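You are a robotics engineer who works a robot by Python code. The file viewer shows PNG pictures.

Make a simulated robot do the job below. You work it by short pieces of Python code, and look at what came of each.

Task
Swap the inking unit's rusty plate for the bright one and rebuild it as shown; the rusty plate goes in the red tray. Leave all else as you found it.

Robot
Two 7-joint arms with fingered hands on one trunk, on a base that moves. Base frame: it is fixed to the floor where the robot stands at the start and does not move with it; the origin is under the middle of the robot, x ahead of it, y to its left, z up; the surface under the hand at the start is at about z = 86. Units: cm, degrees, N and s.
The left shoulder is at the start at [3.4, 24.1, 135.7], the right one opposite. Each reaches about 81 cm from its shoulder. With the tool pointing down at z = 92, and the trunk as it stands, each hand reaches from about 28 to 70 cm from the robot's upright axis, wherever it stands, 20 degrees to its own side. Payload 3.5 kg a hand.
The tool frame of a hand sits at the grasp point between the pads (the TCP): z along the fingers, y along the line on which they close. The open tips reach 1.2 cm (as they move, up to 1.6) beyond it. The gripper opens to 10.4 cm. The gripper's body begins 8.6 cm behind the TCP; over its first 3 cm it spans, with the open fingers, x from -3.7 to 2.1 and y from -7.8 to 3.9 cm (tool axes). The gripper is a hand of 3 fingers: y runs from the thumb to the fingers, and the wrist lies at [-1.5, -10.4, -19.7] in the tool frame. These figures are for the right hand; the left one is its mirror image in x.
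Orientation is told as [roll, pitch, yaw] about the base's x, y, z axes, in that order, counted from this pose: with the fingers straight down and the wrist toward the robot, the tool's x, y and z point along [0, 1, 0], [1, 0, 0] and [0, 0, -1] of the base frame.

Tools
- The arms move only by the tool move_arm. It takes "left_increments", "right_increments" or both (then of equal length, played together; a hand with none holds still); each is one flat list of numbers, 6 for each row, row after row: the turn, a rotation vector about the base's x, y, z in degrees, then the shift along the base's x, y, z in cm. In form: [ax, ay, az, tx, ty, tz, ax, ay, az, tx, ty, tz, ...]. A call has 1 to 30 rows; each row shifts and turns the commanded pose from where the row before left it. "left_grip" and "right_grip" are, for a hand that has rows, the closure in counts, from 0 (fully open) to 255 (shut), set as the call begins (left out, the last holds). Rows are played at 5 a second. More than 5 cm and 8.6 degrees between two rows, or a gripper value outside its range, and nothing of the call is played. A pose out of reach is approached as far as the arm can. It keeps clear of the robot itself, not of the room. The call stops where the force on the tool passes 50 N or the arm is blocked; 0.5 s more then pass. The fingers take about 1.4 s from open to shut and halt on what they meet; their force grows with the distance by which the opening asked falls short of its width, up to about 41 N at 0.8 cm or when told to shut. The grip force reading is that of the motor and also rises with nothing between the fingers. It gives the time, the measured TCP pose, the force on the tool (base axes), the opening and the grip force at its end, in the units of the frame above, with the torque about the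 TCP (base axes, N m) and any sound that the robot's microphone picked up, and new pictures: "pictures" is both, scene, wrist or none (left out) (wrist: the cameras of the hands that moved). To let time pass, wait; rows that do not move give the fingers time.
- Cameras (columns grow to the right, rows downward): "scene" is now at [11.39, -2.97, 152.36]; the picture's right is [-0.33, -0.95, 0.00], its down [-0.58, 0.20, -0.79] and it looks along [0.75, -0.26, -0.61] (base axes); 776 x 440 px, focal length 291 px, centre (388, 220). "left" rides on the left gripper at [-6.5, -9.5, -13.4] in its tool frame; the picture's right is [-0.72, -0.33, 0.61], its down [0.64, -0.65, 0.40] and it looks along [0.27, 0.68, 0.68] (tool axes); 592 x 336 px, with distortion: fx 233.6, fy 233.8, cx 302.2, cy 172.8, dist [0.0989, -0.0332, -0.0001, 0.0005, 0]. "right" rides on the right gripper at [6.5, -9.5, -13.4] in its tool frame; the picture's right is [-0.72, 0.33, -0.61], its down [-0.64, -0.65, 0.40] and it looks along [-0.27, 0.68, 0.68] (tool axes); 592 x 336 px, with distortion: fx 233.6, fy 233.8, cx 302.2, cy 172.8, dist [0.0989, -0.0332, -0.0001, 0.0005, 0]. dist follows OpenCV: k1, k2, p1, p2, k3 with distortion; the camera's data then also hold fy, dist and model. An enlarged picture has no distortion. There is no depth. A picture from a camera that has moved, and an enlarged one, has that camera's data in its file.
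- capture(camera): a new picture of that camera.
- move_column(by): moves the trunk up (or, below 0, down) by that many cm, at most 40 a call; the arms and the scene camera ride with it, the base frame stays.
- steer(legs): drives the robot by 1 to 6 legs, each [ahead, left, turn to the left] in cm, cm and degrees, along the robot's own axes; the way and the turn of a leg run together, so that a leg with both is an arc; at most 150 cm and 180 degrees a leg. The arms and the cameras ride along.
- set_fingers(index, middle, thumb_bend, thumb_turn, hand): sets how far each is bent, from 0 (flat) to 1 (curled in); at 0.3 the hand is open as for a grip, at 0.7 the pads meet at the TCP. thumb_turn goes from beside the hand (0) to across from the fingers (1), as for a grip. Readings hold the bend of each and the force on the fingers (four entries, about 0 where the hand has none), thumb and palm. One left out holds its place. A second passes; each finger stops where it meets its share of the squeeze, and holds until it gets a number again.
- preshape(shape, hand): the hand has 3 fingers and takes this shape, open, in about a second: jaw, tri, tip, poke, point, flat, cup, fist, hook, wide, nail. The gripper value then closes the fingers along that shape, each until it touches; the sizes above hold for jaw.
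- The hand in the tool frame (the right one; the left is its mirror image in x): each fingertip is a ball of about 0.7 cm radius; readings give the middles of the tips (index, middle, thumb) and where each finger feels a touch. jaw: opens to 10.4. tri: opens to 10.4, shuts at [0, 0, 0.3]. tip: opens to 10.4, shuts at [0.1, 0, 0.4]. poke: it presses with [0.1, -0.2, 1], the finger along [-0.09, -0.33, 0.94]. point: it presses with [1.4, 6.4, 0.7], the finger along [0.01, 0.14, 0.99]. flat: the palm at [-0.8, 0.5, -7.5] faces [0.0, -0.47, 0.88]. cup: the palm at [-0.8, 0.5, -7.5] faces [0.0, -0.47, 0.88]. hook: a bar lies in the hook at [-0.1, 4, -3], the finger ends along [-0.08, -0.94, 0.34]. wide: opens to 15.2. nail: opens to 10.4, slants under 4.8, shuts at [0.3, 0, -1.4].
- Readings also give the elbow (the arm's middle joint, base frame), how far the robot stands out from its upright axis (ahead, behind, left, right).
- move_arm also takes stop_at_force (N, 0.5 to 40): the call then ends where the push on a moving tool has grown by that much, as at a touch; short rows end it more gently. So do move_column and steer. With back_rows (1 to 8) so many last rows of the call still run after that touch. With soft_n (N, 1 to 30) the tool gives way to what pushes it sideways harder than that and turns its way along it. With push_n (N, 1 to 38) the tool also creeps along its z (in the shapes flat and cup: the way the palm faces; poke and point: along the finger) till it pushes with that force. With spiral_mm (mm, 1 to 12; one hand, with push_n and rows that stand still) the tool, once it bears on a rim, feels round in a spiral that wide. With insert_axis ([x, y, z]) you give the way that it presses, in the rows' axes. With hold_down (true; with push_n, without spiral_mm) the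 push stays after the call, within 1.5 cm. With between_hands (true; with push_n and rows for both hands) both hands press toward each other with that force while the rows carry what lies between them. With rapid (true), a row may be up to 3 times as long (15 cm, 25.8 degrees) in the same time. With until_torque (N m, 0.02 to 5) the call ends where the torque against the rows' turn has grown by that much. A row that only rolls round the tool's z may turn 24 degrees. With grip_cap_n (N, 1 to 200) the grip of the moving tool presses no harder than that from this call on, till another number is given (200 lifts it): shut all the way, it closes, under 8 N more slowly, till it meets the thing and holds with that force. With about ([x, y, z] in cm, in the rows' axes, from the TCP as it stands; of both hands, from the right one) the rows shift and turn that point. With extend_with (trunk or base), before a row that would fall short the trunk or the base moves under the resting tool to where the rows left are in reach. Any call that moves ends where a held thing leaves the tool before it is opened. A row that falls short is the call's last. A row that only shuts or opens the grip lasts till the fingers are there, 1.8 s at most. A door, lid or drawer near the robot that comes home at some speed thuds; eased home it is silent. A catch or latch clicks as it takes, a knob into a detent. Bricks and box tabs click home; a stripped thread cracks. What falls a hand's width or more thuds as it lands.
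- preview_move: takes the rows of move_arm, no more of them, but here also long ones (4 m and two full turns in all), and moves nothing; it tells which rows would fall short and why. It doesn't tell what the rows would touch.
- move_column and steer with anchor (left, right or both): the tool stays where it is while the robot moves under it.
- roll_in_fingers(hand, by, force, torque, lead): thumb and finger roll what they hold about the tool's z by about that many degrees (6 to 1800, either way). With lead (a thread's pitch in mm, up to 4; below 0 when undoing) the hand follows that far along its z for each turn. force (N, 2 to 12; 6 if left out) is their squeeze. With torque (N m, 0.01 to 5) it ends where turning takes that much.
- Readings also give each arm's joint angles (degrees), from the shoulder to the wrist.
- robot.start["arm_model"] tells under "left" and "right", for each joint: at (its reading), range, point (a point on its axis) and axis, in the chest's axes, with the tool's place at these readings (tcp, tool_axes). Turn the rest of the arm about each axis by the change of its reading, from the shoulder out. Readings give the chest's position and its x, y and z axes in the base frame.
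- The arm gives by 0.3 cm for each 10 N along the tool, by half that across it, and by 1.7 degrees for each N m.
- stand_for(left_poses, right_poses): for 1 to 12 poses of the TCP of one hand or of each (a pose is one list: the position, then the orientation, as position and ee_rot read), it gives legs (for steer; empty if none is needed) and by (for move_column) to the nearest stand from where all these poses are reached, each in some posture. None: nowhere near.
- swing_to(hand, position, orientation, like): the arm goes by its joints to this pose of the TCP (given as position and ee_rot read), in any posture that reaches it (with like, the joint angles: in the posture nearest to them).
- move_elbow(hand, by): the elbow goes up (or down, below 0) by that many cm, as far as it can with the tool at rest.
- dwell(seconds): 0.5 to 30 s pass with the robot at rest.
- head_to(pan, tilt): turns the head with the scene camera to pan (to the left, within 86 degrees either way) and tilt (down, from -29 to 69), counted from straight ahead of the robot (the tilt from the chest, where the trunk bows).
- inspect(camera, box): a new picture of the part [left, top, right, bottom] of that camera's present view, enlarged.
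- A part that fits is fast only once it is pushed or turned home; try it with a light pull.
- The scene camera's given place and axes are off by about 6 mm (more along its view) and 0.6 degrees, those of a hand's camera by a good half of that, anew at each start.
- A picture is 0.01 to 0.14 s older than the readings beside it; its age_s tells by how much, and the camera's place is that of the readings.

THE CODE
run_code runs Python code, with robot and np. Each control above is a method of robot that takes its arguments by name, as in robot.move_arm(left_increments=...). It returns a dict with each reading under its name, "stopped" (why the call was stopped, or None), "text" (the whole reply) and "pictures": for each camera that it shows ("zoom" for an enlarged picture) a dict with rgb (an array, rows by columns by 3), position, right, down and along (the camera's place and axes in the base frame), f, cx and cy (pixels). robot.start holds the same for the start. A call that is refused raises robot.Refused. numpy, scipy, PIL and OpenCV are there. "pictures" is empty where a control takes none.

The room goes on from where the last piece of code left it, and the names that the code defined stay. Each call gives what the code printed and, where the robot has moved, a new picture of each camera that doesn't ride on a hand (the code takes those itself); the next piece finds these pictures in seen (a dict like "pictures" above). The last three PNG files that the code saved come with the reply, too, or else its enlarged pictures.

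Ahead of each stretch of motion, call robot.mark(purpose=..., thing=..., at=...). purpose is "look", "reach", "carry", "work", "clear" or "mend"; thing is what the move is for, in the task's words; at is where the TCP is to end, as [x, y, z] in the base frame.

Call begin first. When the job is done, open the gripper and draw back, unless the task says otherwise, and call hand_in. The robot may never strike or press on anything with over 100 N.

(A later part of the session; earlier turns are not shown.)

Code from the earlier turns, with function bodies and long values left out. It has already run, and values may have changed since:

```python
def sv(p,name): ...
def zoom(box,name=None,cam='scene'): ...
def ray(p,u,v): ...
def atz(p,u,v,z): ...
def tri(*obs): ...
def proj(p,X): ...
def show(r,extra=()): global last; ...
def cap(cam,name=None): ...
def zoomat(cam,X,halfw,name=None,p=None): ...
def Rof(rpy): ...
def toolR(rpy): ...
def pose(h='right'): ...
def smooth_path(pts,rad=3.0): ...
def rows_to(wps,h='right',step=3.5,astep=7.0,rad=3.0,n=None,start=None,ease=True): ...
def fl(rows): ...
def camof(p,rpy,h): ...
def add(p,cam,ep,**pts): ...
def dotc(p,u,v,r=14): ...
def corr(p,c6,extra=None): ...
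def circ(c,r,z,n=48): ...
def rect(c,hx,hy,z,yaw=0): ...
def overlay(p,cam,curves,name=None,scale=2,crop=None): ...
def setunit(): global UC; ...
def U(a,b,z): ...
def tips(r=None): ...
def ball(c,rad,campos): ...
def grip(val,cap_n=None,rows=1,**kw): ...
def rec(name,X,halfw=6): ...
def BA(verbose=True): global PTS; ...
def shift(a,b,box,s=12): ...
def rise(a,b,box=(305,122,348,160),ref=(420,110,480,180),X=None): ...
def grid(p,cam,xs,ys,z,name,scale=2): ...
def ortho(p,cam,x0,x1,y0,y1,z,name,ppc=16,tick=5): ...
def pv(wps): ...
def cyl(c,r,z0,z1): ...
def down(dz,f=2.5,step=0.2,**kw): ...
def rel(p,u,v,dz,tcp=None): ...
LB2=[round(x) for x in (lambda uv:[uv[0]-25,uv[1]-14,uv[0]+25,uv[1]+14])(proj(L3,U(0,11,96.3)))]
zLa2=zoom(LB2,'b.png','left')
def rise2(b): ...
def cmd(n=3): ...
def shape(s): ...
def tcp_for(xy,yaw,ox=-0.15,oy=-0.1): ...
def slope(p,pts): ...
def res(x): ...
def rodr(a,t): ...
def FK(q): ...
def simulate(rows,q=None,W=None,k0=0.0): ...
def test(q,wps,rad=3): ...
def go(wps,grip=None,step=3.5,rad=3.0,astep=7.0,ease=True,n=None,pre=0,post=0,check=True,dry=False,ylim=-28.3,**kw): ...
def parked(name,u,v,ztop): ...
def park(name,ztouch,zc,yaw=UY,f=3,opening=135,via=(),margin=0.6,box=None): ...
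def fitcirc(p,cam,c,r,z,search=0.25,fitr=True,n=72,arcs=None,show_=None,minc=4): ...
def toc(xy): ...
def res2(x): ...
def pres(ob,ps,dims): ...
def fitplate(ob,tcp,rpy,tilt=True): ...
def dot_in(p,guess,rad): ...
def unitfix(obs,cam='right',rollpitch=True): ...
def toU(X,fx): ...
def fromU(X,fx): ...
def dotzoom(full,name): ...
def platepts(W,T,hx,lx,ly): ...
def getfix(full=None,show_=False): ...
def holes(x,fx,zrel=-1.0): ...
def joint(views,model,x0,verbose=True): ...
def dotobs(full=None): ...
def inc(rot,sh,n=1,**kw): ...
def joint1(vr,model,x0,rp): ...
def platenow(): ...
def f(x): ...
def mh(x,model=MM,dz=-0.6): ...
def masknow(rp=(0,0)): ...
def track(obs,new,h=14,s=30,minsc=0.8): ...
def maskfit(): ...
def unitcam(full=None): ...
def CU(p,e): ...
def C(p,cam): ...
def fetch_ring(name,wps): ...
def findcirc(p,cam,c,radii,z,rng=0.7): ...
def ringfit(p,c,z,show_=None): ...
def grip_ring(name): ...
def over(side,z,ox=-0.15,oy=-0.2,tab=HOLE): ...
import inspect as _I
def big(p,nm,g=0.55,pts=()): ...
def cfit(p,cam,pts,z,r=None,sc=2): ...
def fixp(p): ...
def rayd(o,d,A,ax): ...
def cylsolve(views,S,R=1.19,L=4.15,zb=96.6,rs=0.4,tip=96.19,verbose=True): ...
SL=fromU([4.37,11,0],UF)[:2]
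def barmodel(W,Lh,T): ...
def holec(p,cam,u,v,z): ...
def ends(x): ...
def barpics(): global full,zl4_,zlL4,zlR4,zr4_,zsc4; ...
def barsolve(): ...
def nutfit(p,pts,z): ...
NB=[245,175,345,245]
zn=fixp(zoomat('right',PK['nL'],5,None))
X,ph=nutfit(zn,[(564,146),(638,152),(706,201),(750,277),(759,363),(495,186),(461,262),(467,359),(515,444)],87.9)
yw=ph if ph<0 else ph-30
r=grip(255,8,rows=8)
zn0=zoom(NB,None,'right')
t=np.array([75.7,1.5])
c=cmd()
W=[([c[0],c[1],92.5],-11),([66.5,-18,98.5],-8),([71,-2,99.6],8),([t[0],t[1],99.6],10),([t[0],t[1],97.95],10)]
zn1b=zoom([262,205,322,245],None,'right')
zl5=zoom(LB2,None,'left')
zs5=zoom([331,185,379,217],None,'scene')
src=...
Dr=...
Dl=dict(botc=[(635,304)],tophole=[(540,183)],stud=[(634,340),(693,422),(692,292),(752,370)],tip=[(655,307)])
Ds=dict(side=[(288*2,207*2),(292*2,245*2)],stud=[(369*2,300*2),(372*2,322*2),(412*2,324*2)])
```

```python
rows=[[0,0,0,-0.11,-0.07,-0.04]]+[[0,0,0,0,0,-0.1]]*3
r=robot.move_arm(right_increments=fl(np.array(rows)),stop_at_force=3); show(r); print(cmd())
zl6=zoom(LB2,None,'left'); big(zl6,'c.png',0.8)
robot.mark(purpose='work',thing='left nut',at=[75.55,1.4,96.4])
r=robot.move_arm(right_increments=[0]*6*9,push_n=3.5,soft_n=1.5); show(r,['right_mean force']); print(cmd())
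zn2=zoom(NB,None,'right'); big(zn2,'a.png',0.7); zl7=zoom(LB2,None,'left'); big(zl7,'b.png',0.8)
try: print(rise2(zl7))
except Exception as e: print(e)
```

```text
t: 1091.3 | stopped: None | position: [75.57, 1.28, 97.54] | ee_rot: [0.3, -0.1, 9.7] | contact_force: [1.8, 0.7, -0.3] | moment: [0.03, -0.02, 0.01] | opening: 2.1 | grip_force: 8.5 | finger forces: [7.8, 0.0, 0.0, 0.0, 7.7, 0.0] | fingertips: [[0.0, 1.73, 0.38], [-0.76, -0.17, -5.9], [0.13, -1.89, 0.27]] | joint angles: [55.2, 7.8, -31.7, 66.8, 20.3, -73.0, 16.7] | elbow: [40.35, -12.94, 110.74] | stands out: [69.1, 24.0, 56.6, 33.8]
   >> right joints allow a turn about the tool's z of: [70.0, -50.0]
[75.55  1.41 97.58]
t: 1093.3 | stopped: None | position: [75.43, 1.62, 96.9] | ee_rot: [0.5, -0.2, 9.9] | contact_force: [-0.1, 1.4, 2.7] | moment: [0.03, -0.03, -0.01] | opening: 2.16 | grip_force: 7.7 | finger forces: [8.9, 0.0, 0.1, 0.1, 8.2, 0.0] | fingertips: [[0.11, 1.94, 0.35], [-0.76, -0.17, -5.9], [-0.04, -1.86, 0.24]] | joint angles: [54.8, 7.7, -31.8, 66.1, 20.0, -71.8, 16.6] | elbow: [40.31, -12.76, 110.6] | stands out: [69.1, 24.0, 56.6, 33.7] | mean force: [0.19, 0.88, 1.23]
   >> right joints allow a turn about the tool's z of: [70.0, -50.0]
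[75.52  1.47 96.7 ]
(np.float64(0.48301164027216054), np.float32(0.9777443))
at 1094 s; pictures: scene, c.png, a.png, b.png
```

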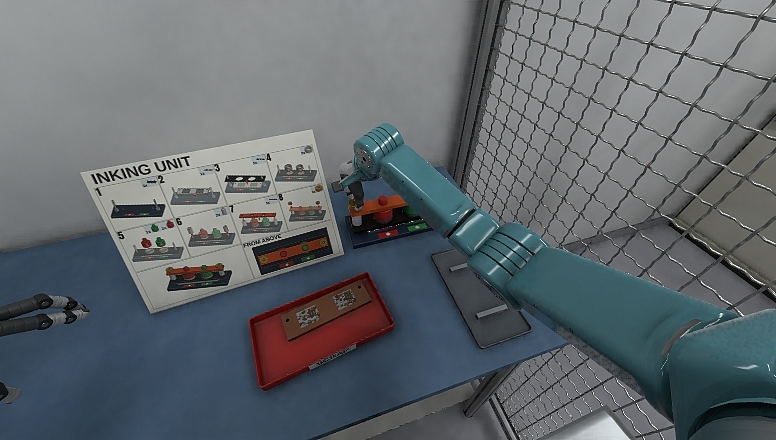

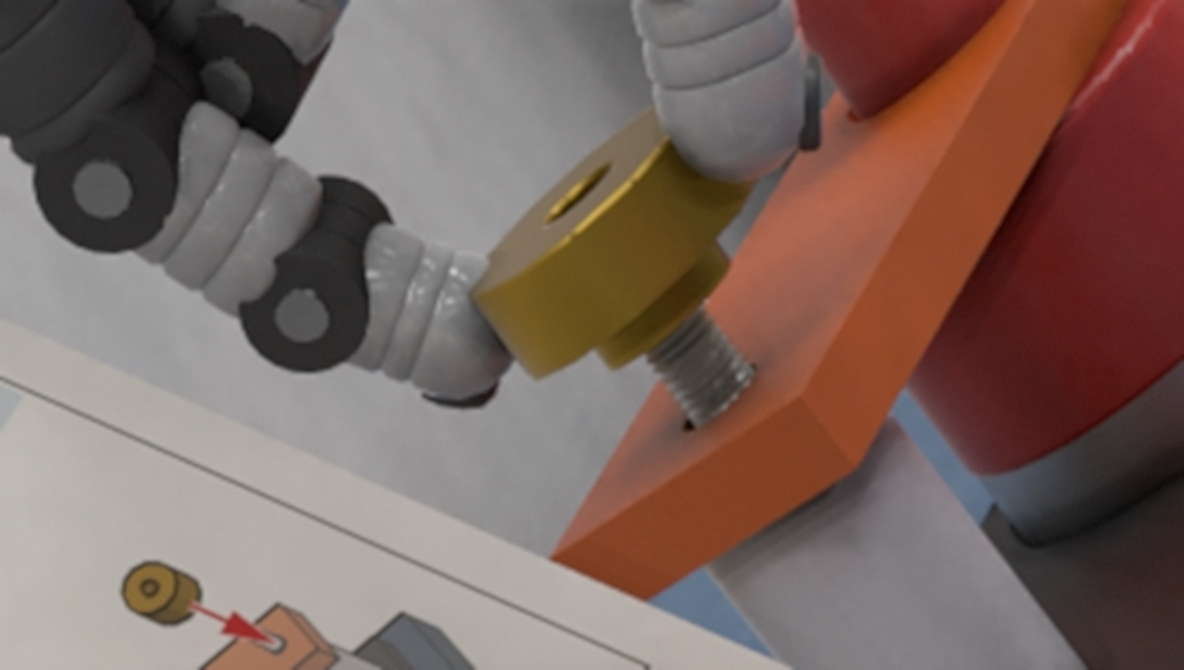

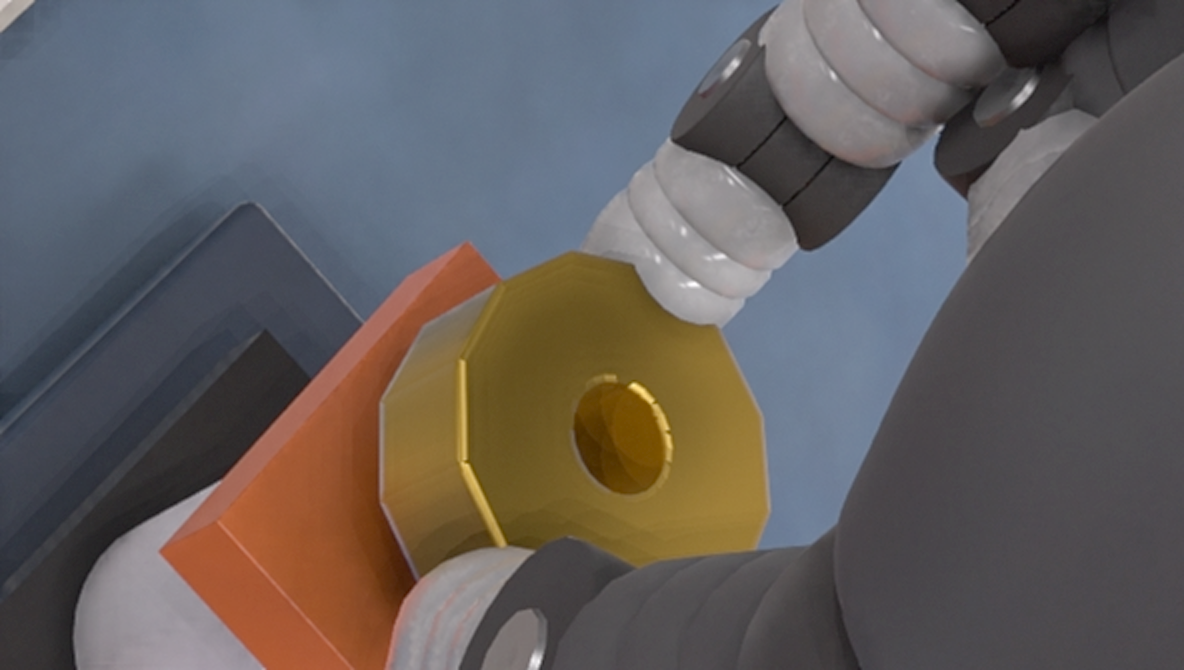

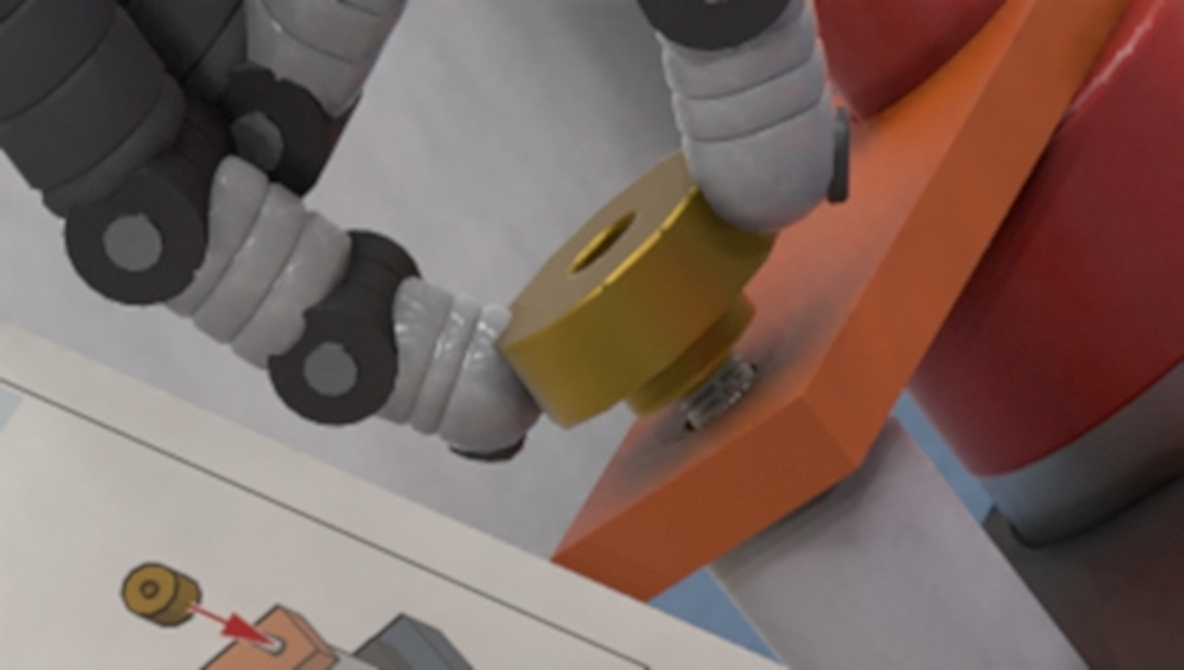

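```python
inc([0,0,0],[0.02,0.05,0.15],n=1)
r=robot.roll_in_fingers(hand='right',by=1120,lead=1.25,torque=0.15); show(r); print(cmd())
zn2=zoom(NB,None,'right'); big(zn2,'a.png',0.7); zl7=zoom(LB2,None,'left'); big(zl7,'b.png',0.8); big(zLa2,'c.png',0.8)
try: print(rise2(zl7))
except Exception as e: print(e)
```

```text
t: 1094.1 | stopped: None | position: [75.43, 1.63, 96.92] | ee_rot: [0.3, 0.0, 9.8] | contact_force: [0.3, 0.2, 1.4] | moment: [-0.01, -0.03, 0.0] | opening: 2.16 | grip_force: 7.9 | finger forces: [8.5, 0.1, 0.0, 0.0, 8.2, 0.1] | fingertips: [[0.11, 1.94, 0.35], [-0.76, -0.17, -5.9], [-0.04, -1.86, 0.24]] | joint angles: [54.9, 7.6, -31.8, 66.0, 20.0, -72.0, 16.7] | elbow: [40.31, -12.76, 110.6] | stands out: [69.1, 24.0, 56.6, 33.6]
   >> right joints allow a turn about the tool's z of: [70.0, -50.0]
t: 1147.6 | stopped: None | position: [75.54, 1.39, 96.59] | ee_rot: [0.3, 0.0, 9.8] | contact_force: [-0.2, -0.6, 0.8] | moment: [0.0, -0.02, 0.03] | opening: 2.83 | grip_force: 0.0 | finger forces: [0.0, 0.0, 0.0, 0.0, 0.1, 0.0] | fingertips: [[0.59, 2.18, 0.4], [-0.76, -0.25, -5.09], [-0.57, -2.19, 0.27]] | joint angles: [54.6, 7.6, -31.8, 65.5, 19.9, -71.3, 16.6] | elbow: [40.43, -12.84, 110.46] | stands out: [69.3, 24.0, 56.6, 33.6]
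   >> fingers rolled: 1120.0
   >> strokes: 27
[75.5   1.48 96.44]
(np.float64(0.08673840413236449), np.float32(0.9292211))
at 1148 s; pictures: scene, a.png, b.png, c.png
```

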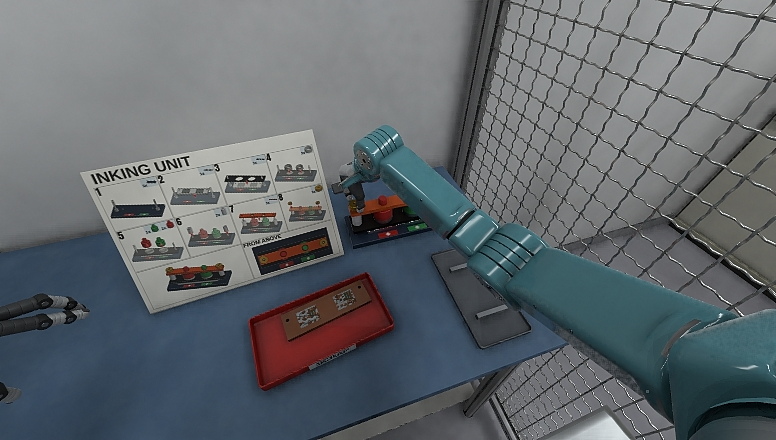

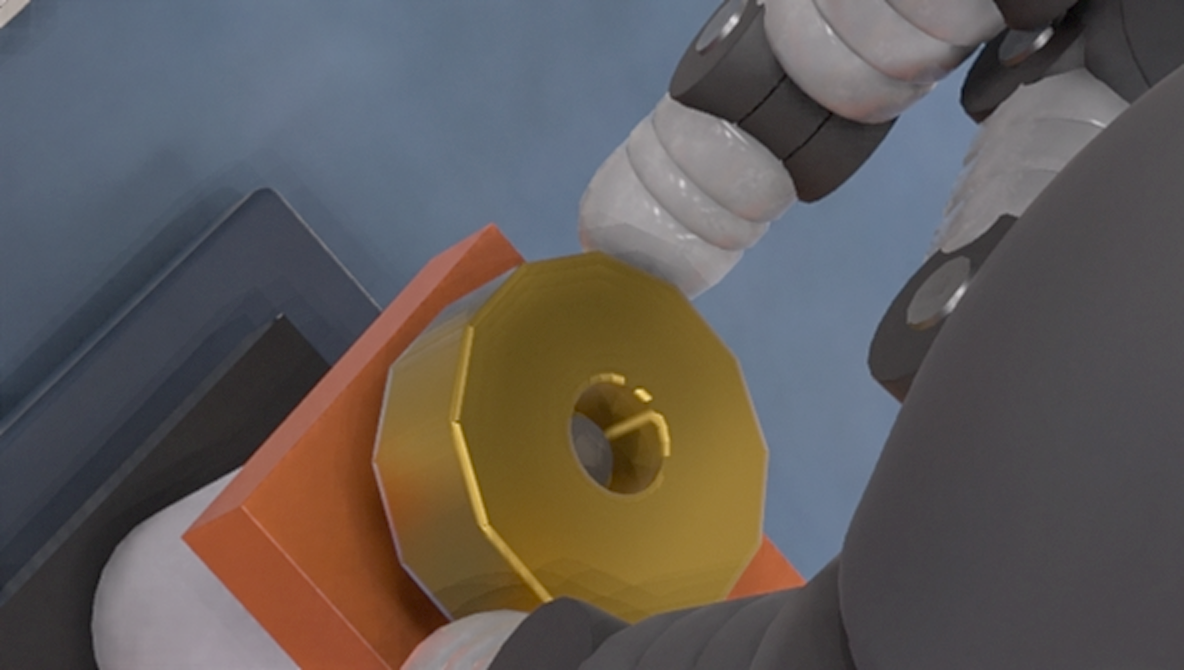

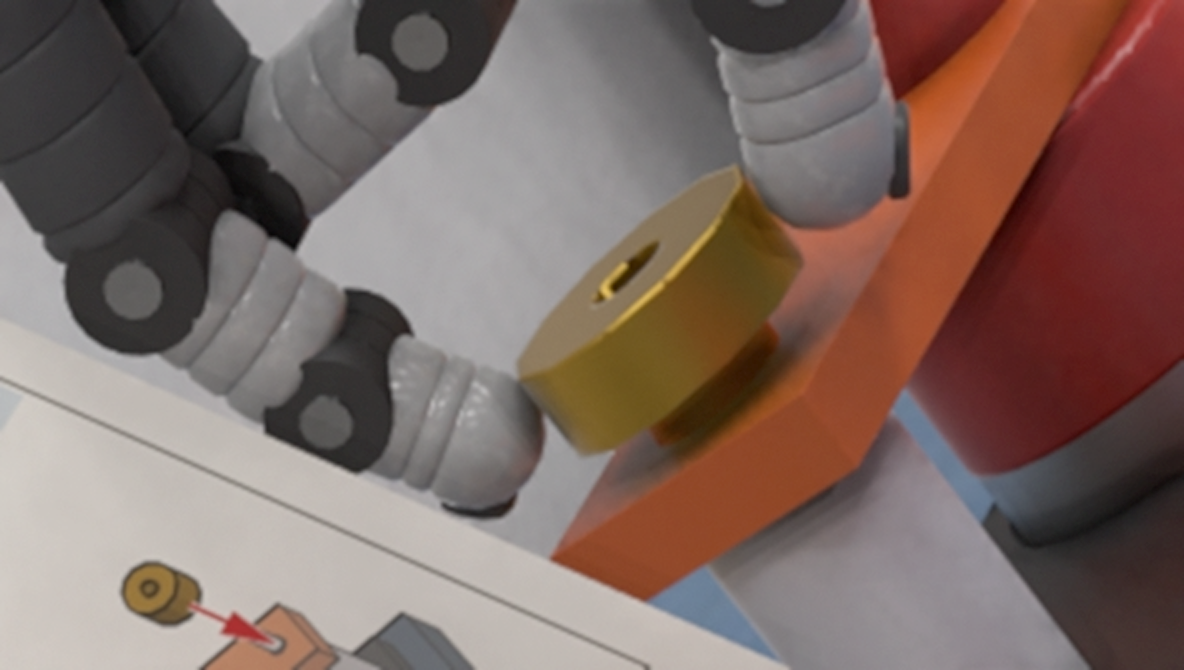

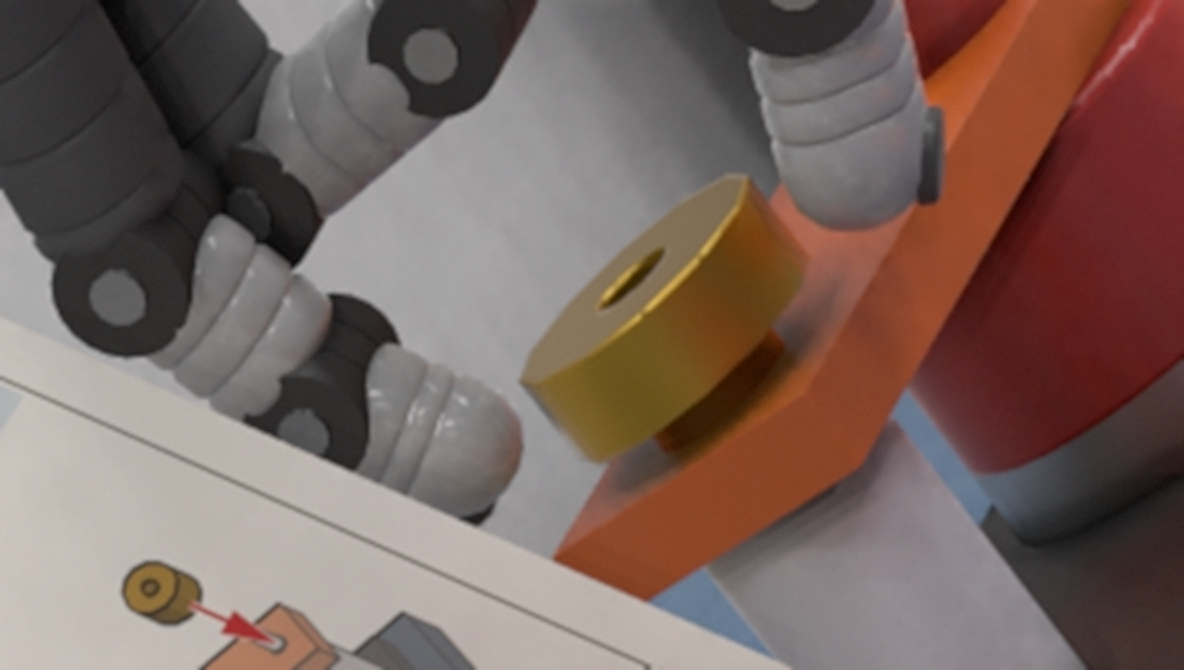

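```python
r=robot.roll_in_fingers(hand='right',by=225,lead=1.25,torque=0.08); show(r); print(cmd())
zn2=zoom(NB,None,'right'); big(zn2,'a.png',0.7); zl7=zoom(LB2,None,'left'); big(zl7,'b.png',0.8)
try: print(rise2(zl7))
except Exception as e: print(e)
```

```text
t: 1164.5 | stopped: None | position: [75.72, 1.5, 96.42] | ee_rot: [0.3, 0.0, 9.8] | contact_force: [-0.9, 0.2, -0.5] | moment: [-0.01, 0.01, -0.04] | opening: 2.81 | grip_force: 0.0 | finger forces: [0.0, 0.0, 0.0, 0.0, 0.0, 0.0] | fingertips: [[0.74, 2.27, 0.45], [-0.87, -0.36, -5.11], [-0.68, -2.14, 0.18]] | joint angles: [54.5, 7.5, -31.9, 65.5, 19.9, -71.2, 16.6] | elbow: [40.24, -12.76, 110.45] | stands out: [69.3, 24.0, 56.6, 33.6]
   >> fingers rolled: 225.0
   >> strokes: 7
[75.49  1.5  96.41]
(np.float64(-0.0033416303653145524), np.float32(0.97672254))
at 1164 s; pictures: scene, a.png, b.png
```

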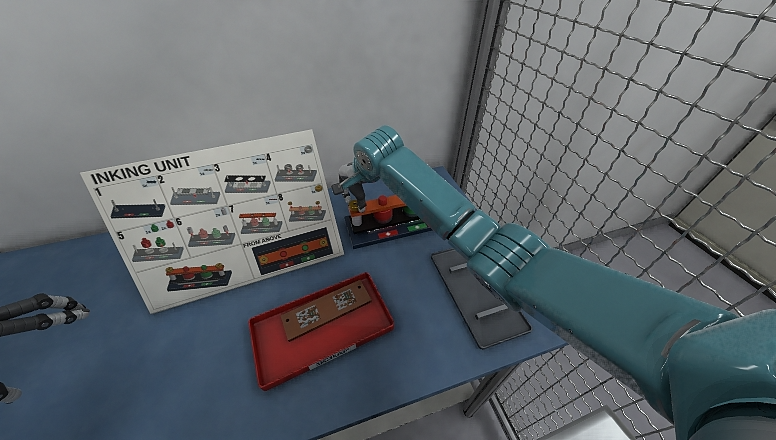

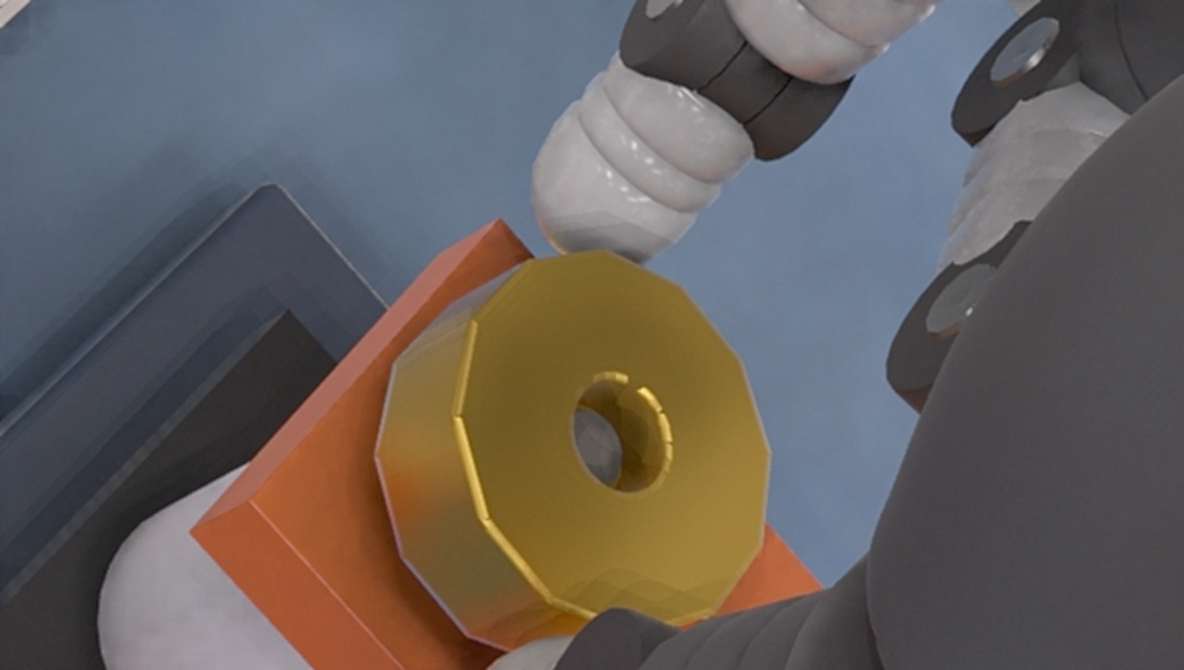

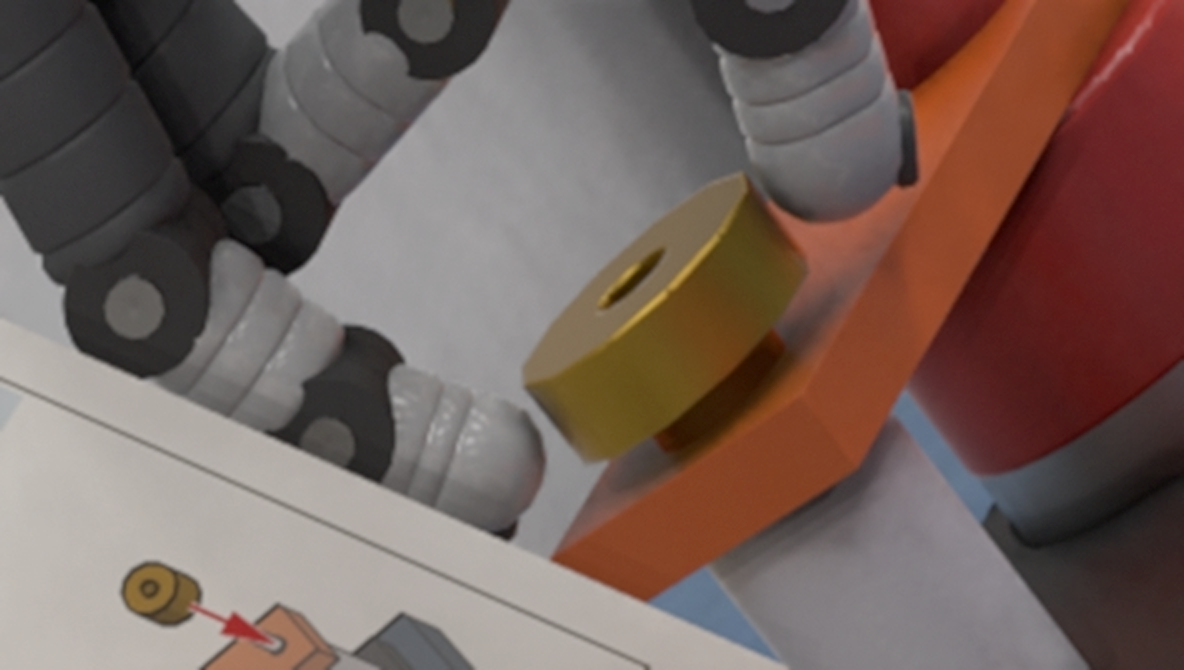

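```python
X,ph=nutfit(fixp(zn2),[(603,249),(680,287),(742,361),(770,453),(762,546),(716,615),(528,260),(472,320),(455,418),(483,520),(552,603)],96.7); print(X,ph)
yw=ph if ph>-8 else ph+30
t=tcp_for(X[:2],yw,ox=0.03,oy=-0.12); print(t,cmd())
c=cmd(); t=c[:2]+np.clip((t-c[:2])*0.6,-0.1,0.1)
go([([t[0],t[1],96.43],yw)],grip=168,n=2,ease=False)
r=grip(255,15,rows=7); print(r['right_touch'])
r=robot.move_arm(right_increments=[0,0,-1.5,0,0,0]*24,until_torque=0.26); show(r)
z1=zoom(NB,None,'right'); big(z1,'a.png',0.7)
```

```text
[75.25  1.64  1.47] -4.149058857854854
[75.37  1.6 ] [75.49  1.5  96.41]
t: 1165.3 | stopped: None | position: [75.67, 1.55, 96.46] | ee_rot: [0.1, 0.2, -4.2] | contact_force: [-0.3, 0.1, 0.0] | moment: [0.0, 0.01, 0.01] | opening: 3.21 | grip_force: 0.0 | finger forces: [0.0, 0.0, 0.0, 0.0, 0.1, 0.0] | fingertips: [[0.01, 2.42, 0.37], [-0.84, -0.44, -4.68], [-0.07, -2.57, 0.24]] | joint angles: [54.3, 4.4, -32.2, 65.5, 8.9, -76.0, 31.9] | elbow: [40.22, -11.0, 110.51] | stands out: [69.5, 24.0, 56.6, 31.9]
   >> right joints allow a turn about the tool's z of: [50.0, -70.0]
t: 1167.5 | stopped: None | position: [75.69, 1.54, 96.42] | ee_rot: [0.0, 0.2, -4.0] | contact_force: [1.1, 0.5, 0.2] | moment: [-0.03, -0.03, 0.0] | opening: 2.19 | grip_force: 14.6 | finger forces: [14.2, 0.0, 0.0, 0.0, 12.9, 0.0] | fingertips: [[0.1, 1.96, 0.41], [-0.9, -0.29, -5.92], [0.05, -1.78, 0.39]] | joint angles: [54.3, 4.4, -32.3, 65.5, 8.9, -75.9, 31.7] | elbow: [40.22, -11.0, 110.51] | stands out: [69.1, 24.0, 56.6, 31.9]
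   >> right joints allow a turn about the tool's z of: [50.0, -70.0]
[[-0.03, 1.48, 0.45], None, [0.13, -1.29, 0.26]]
t: 1172.6 | stopped: None | position: [75.47, 1.54, 96.4] | ee_rot: [-0.1, -0.1, -39.8] | contact_force: [1.8, -1.4, 0.8] | moment: [0.0, 0.01, 0.1] | opening: 2.19 | grip_force: 15.1 | finger forces: [16.5, 0.0, 0.0, 0.0, 14.3, 0.1] | fingertips: [[0.1, 1.96, 0.41], [-0.9, -0.23, -5.89], [0.05, -1.78, 0.39]] | joint angles: [63.1, -2.2, -43.6, 50.1, 0.2, -87.6, 71.8] | elbow: [42.41, -6.86, 114.29] | stands out: [68.8, 24.0, 56.6, 30.3]
   >> right joints allow a turn about the tool's z of: [20.0, -100.0]
at 1173 s; pictures: scene, a.png
```

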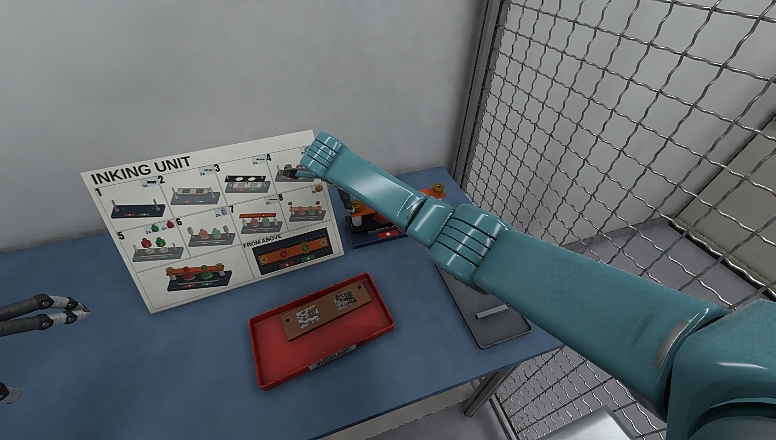

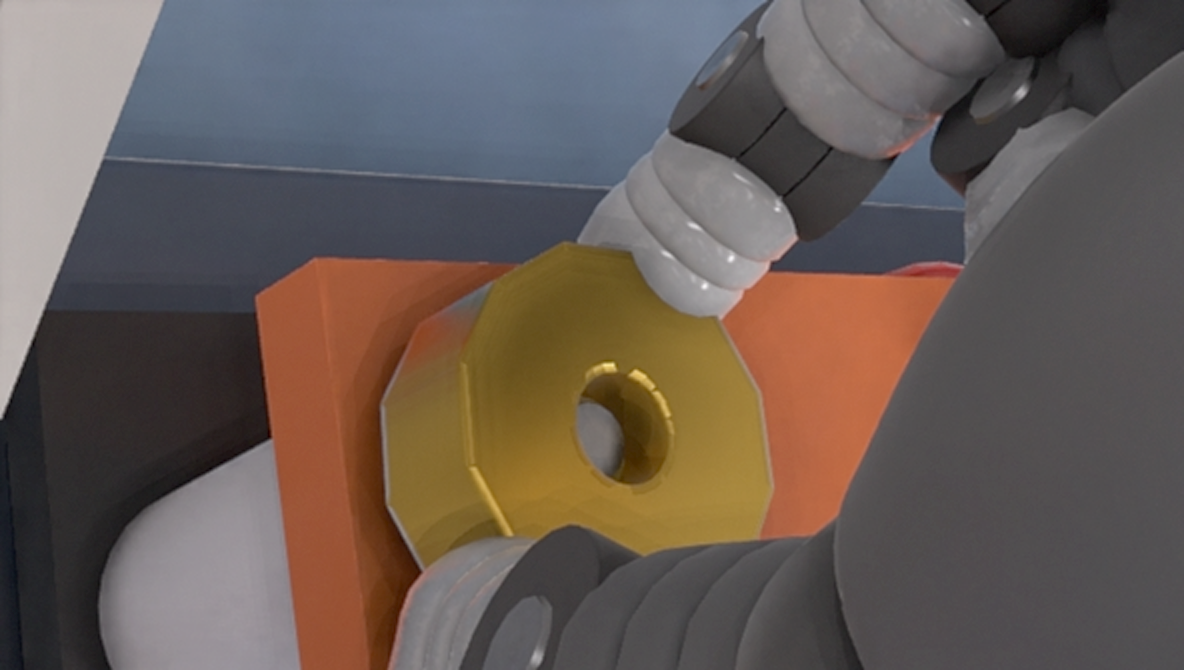

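```python
X,ph=nutfit(z1,[(565,242),(492,281),(459,364),(466,469),(762,394),(775,491)],96.7); print(X,ph)
yw=ph+30 if ph<0 else ph
grip(168,rows=2)
c=cmd(); go([([c[0]+0.08,c[1],96.43],yw)],astep=8,ease=False)
r=grip(255,15,rows=7); print(r['right_touch'])
r=robot.move_arm(right_increments=[0,0,-2.2,0,0,0]*29,until_torque=0.25); show(r)
z1=zoom(NB,None,'right'); big(z1,'a.png',0.7)
```

```text
[75.67  1.69  1.51] -7.263442230948456
t: 1174.2 | stopped: None | position: [75.46, 1.54, 96.4] | ee_rot: [-0.1, 0.1, -40.1] | contact_force: [-0.7, 0.9, -0.4] | moment: [0.01, 0.01, 0.03] | opening: 3.37 | grip_force: 0.0 | finger forces: [0.0, 0.0, 0.1, 0.0, 0.0, 0.0] | fingertips: [[0.13, 2.5, 0.39], [-0.87, -0.42, -4.81], [0.02, -2.58, 0.36]] | joint angles: [63.3, -2.3, -43.5, 49.7, 0.1, -87.6, 71.9] | elbow: [42.56, -7.05, 114.23] | stands out: [69.0, 24.0, 56.6, 30.3]
   >> right joints allow a turn about the tool's z of: [20.0, -100.0]
elbow ymin -15.6 zmin 111.9 wrist ymin -3.9 q end [ 60.  14. -43.  63.  38. -64.   7.]
t: 1176.3 | stopped: None | position: [75.56, 1.58, 96.56] | ee_rot: [-0.4, -0.2, 22.8] | contact_force: [-0.4, -0.5, -0.1] | moment: [0.01, 0.0, 0.01] | opening: 3.35 | grip_force: 0.0 | finger forces: [0.1, 0.0, 0.0, 0.0, 0.0, 0.0] | fingertips: [[0.13, 2.5, 0.39], [-0.83, -0.43, -4.62], [0.02, -2.58, 0.36]] | joint angles: [60.0, 14.3, -43.7, 62.8, 38.5, -64.3, 7.2] | elbow: [41.34, -15.51, 112.71] | stands out: [69.3, 24.0, 56.6, 37.3]
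   >> right joints allow a turn about the tool's z of: [80.0, -40.0]
t: 1178.5 | stopped: None | position: [75.57, 1.57, 96.51] | ee_rot: [-0.2, -0.1, 22.6] | contact_force: [0.4, -0.5, -0.3] | moment: [0.01, 0.02, -0.03] | opening: 2.09 | grip_force: 14.7 | finger forces: [14.6, 0.0, 0.0, 0.0, 13.9, 0.1] | fingertips: [[-0.03, 1.79, 0.38], [-0.89, -0.29, -5.75], [0.01, -1.88, 0.29]] | joint angles: [59.9, 14.3, -43.8, 62.8, 38.4, -64.3, 7.4] | elbow: [41.34, -15.51, 112.71] | stands out: [69.3, 24.0, 56.6, 37.2]
   >> right joints allow a turn about the tool's z of: [80.0, -40.0]
[[0.05, 1.4, 0.38], None, [-0.06, -1.34, 0.25]]
t: 1185.1 | stopped: stopped in row 18 (right hand): the torque grew by the amount asked; the commanded pose is now the measured one | position: [75.7, 1.57, 96.41] | ee_rot: [0.2, 0.0, -14.1] | contact_force: [-0.2, 0.1, -0.2] | moment: [0.01, -0.01, 0.19] | opening: 2.01 | grip_force: 14.9 | finger forces: [15.7, 0.0, 0.1, 0.0, 15.7, 0.0] | fingertips: [[-0.03, 1.79, 0.38], [-0.94, -0.25, -5.93], [-0.16, -1.95, 0.23]] | joint angles: [59.6, 7.6, -45.6, 63.5, 12.8, -78.1, 50.1] | elbow: [41.81, -12.16, 112.14] | stands out: [69.1, 24.0, 56.6, 33.6]
   >> right joints allow a turn about the tool's z of: [40.0, -80.0]
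   >> stopped in row 18 (right hand): the torque grew by the amount asked; the commanded pose is now the measured one
at 1185 s; pictures: scene, a.png
```

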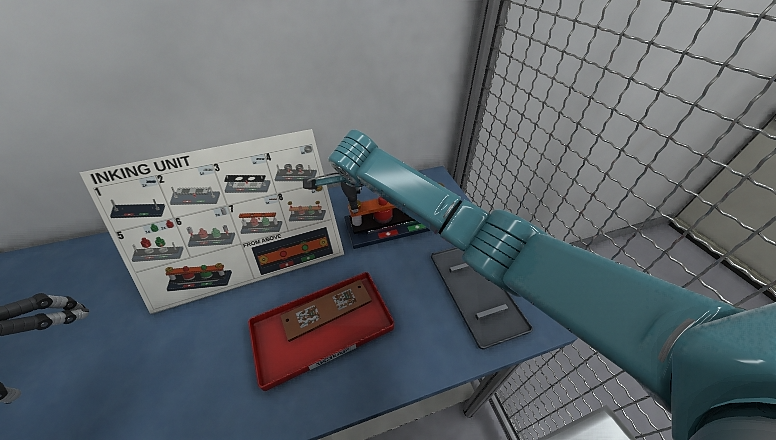

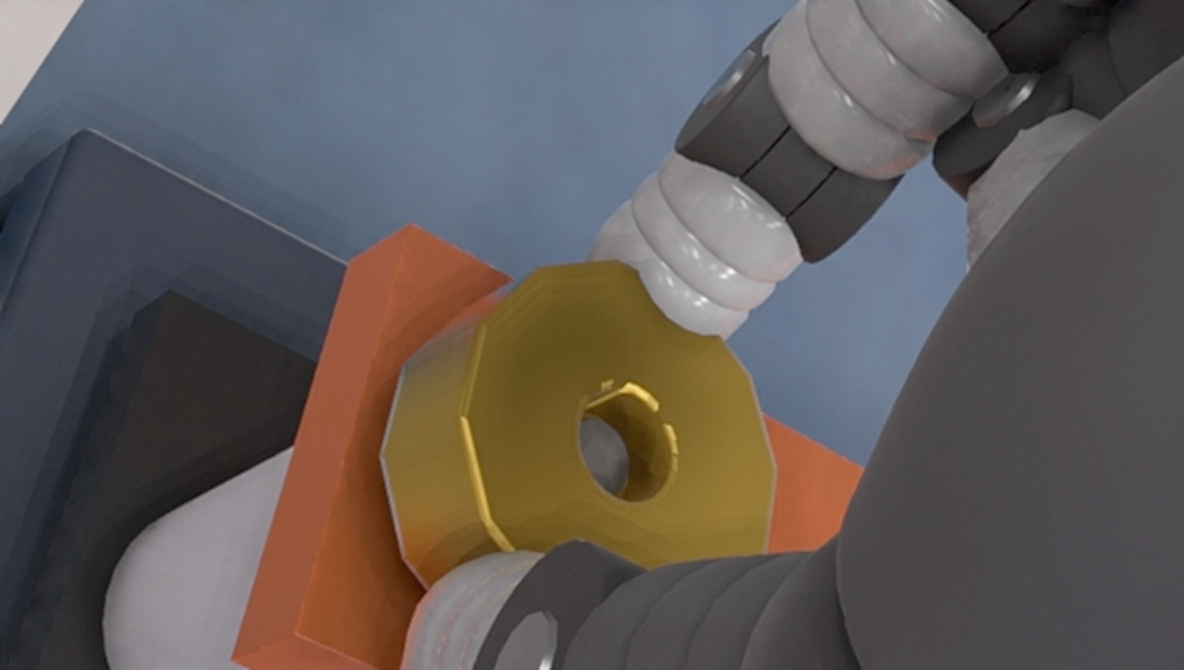

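```python
print(nutfit(z1,[(539,266),(617,259),(748,373),(777,468),(482,323),(461,417),(483,522)],96.7))
r=robot.move_arm(right_increments=[0,0,-1.0,0,0,0]*5,until_torque=0.12); show(r)
z2=zoom(NB,None,'right'); big(z2,'a.png',0.7)
r=robot.move_arm(right_increments=[0,0,0,0,0,0.06]*4,stop_at_force=3); show(r); print(cmd())
zl8=zoom(LB2,None,'left'); big(zl8,'b.png',0.8)
try: print(rise2(zl8))
except Exception as e: print(e)
```

```text
(array([75.5 ,  1.63,  1.49]), np.float64(-0.5228075170905058))
t: 1186.3 | stopped: None | position: [75.72, 1.59, 96.42] | ee_rot: [0.3, -0.1, -18.7] | contact_force: [0.9, -1.3, 0.2] | moment: [-0.03, -0.03, 0.27] | opening: 1.95 | grip_force: 15.0 | finger forces: [16.2, 0.0, 0.0, 0.0, 15.5, 0.0] | fingertips: [[-0.03, 1.79, 0.38], [-0.94, -0.25, -5.93], [-0.16, -1.95, 0.23]] | joint angles: [59.9, 6.2, -45.4, 62.3, 10.3, -79.9, 54.4] | elbow: [41.76, -11.34, 112.42] | stands out: [69.1, 24.0, 56.6, 32.9]
   >> right joints allow a turn about the tool's z of: [40.0, -80.0]
t: 1187.2 | stopped: None | position: [75.58, 1.54, 96.52] | ee_rot: [0.3, 0.0, -18.7] | contact_force: [0.3, 0.1, -2.2] | moment: [-0.03, -0.01, 0.27] | opening: 1.9 | grip_force: 15.5 | finger forces: [15.4, 0.0, 0.1, 0.0, 15.4, 0.0] | fingertips: [[-0.03, 1.79, 0.38], [-0.94, -0.25, -5.93], [-0.16, -1.95, 0.23]] | joint angles: [60.0, 6.2, -45.4, 62.3, 10.3, -80.2, 54.3] | elbow: [41.76, -11.34, 112.42] | stands out: [69.1, 24.0, 56.6, 32.9]
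   >> right joints allow a turn about the tool's z of: [40.0, -80.0]
[75.64  1.63 96.63]
(np.float64(-0.008788671525162151), np.float32(0.94022447))
at 1187 s; pictures: scene, a.png, b.png
```

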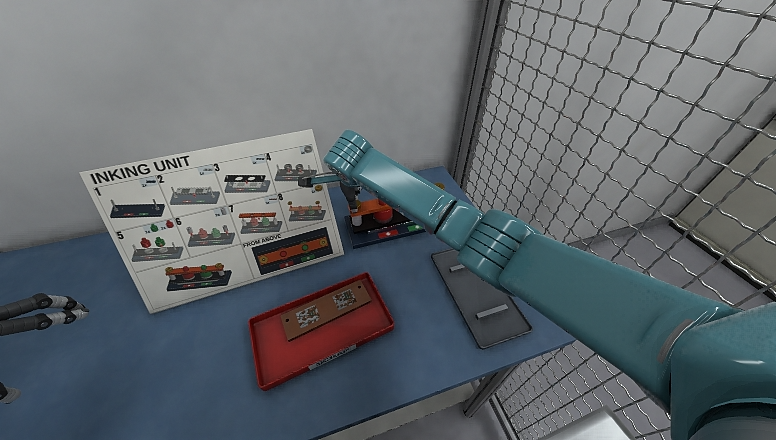

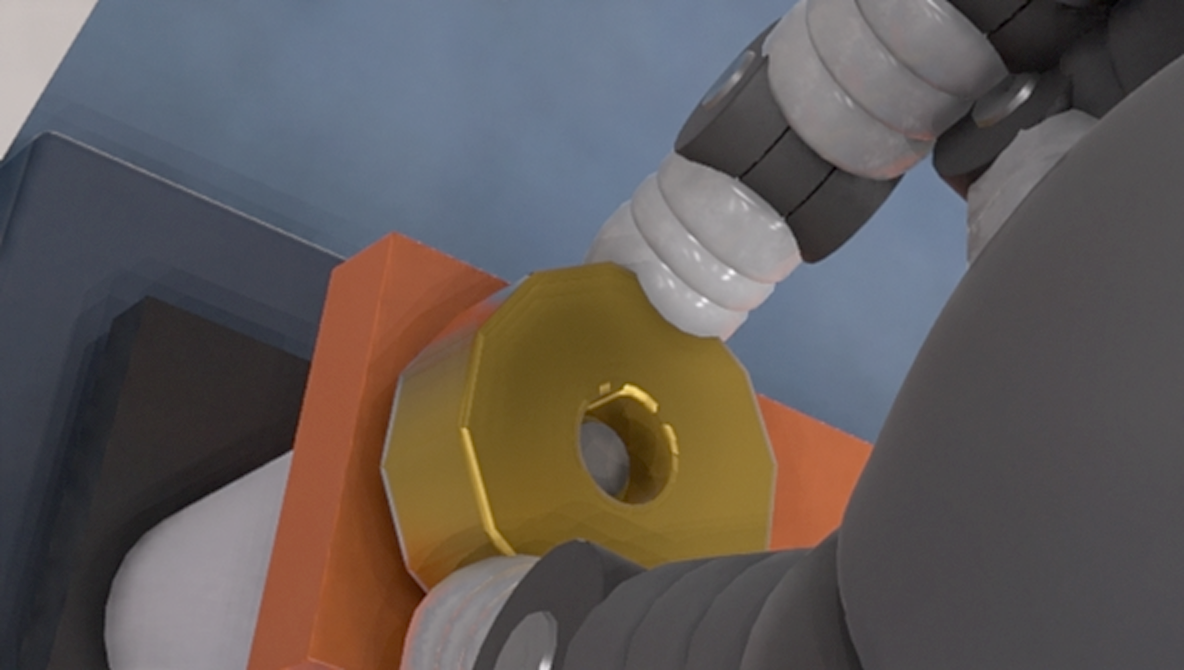

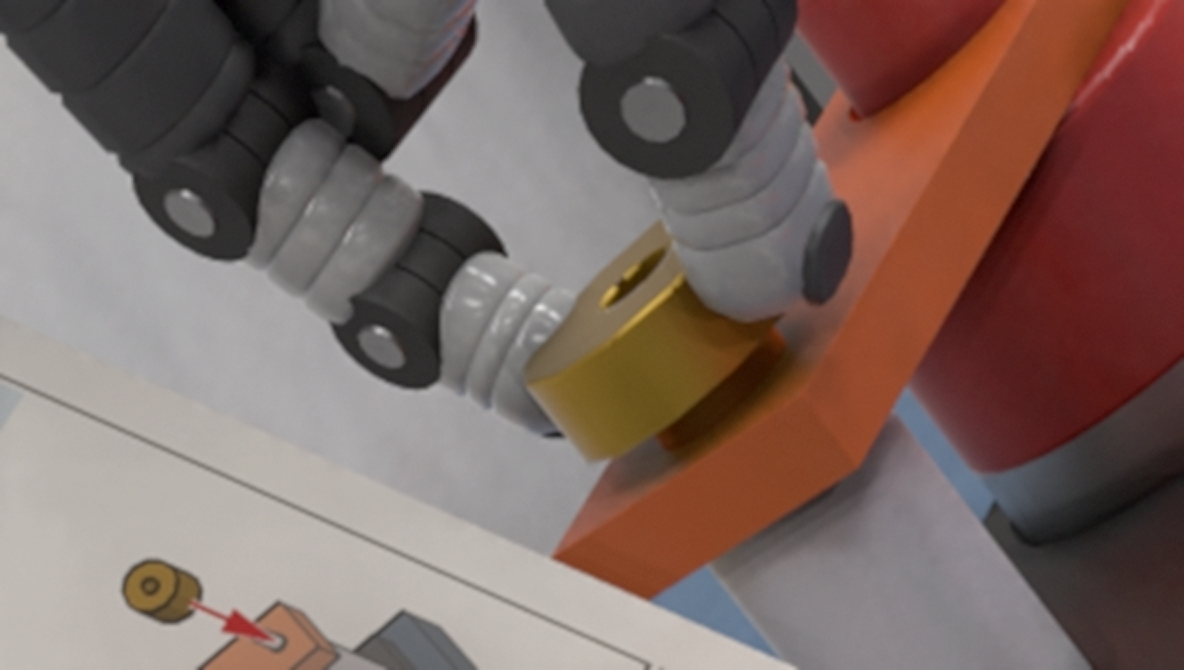

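```python
robot.mark(purpose='clear',thing='inking unit',at=[51,-7,98])
grip(150,rows=2)
c=cmd()
W=[([c[0],c[1],101.5],-17),([66,-2,102],-10),([51,-7,98],-3)]
go(W,grip=0,rad=2.5,step=3.0,post=1) if False else None
go([([c[0],c[1],100.0],-18)],step=1.8,ease=False)
go([([74,1.0,102],-16),([66,-2,102],-10),([51,-7,98],-3)],grip=0,rad=2.5,step=3.0,post=1)
zoom([330,165,470,255],'a.png','scene'); zoom([230,255,420,400],'b.png','scene'); zoomat('left',[75,-9.5,92],13,'c.png')
```

```text
t: 1189.0 | stopped: None | position: [75.61, 1.6, 96.74] | ee_rot: [0.3, -0.2, -19.2] | contact_force: [-0.2, 0.1, 0.1] | moment: [0.04, -0.01, -0.01] | opening: 3.95 | grip_force: 0.2 | finger forces: [0.0, 0.1, 0.0, 0.0, 0.0, 0.0] | fingertips: [[-0.01, 2.73, 0.42], [-0.88, -0.43, -4.76], [0.02, -2.99, 0.26]] | joint angles: [60.1, 6.1, -45.4, 62.2, 10.1, -80.5, 54.7] | elbow: [41.53, -11.25, 112.7] | stands out: [69.8, 24.0, 56.6, 32.8]
   >> right joints allow a turn about the tool's z of: [40.0, -80.0]
t: 1189.8 | stopped: None | position: [75.53, 1.43, 99.95] | ee_rot: [-0.1, 0.4, -18.2] | contact_force: [-0.7, -1.1, 0.1] | moment: [0.02, 0.0, -0.02] | opening: 3.95 | grip_force: 0.0 | finger forces: [0.0, 0.2, 0.0, 0.0, 0.0, 0.0] | fingertips: [[-0.01, 2.73, 0.42], [-0.88, -0.43, -4.76], [0.02, -2.99, 0.26]] | joint angles: [62.6, 6.5, -44.0, 64.9, 11.9, -85.0, 52.0] | elbow: [42.41, -11.8, 113.21] | stands out: [69.7, 24.0, 56.6, 33.0]
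   >> right joints allow a turn about the tool's z of: [40.0, -80.0]
elbow ymin -29.5 zmin 106.6 wrist ymin -8.0 q end [ 25.  43. -36. 137.  21. -97.  55.]
Traceback (most recent call last):
  File "code207", line 7, in <module>
    go([([74,1.0,102],-16),([66,-2,102],-10),([51,-7,98],-3)],grip=0,rad=2.5,step=3.0,post=1)
    ~~^^^^^^^^^^^^^^^^^^^^^^^^^^^^^^^^^^^^^^^^^^^^^^^^^^^^^^^^^^^^^^^^^^^^^^^^^^^^^^^^^^^^^^^
  File "code63", line 10, in go
    if s[:,8].min()<ylim or s[:,11].min()<-30: raise RuntimeError('fence')
                                               ^^^^^^^^^^^^^^^^^^^^^^^^^^^
RuntimeError: fence
at 1190 s; pictures: scene
```

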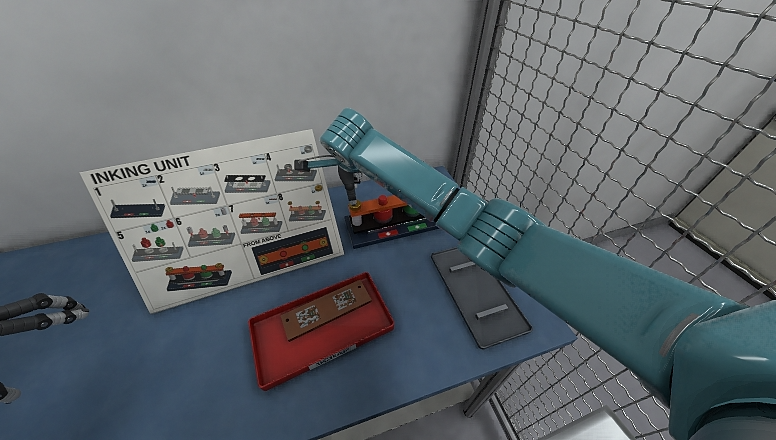

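```python
best=None
for e in ([53,-2,97],[53,1,97],[55,2,97],[55,5,98]):
    W=[([74,1.4,102],-16),([66,(1.4+e[1])/2,102],-12),(e,-8)]
    try:
        go(W,rad=2.5,step=3.0,dry=True,ylim=-26.5); best=W; break
    except RuntimeError as ex: print(e,ex)
robot.mark(purpose='clear',thing='inking unit',at=best[-1][0])
go(best,grip=0,rad=2.5,step=3.0,post=1)
zoom([330,165,470,255],'a.png','scene'); zoom([230,255,420,400],'b.png','scene'); cap('right','c.png')
```

```text
elbow ymin -24.1 zmin 104.8 wrist ymin -2.1 q end [  32.   31.  -45.  130.   12. -104.   59.]
elbow ymin -24.1 zmin 104.8 wrist ymin -2.1 q end [  32.   31.  -45.  130.   12. -104.   59.]
t: 1192.4 | stopped: None | position: [53.03, -1.95, 97.01] | ee_rot: [0.1, -0.5, -8.3] | contact_force: [0.0, -0.1, -0.5] | moment: [0.01, -0.01, 0.02] | opening: 9.45 | grip_force: 0.1 | finger forces: [0.0, 0.1, 0.0, 0.0, 0.0, 0.1] | fingertips: [[0.02, 5.64, 0.22], [-0.88, -0.43, -4.76], [-0.09, -5.93, 0.14]] | joint angles: [31.9, 31.4, -45.5, 129.4, 11.2, -103.3, 60.2] | elbow: [29.83, -24.11, 105.03] | stands out: [49.0, 24.0, 56.6, 45.4]
   >> right joints allow a turn about the tool's z of: [20.0, -250.0]
at 1193 s; pictures: scene, a.png, b.png, c.png
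```

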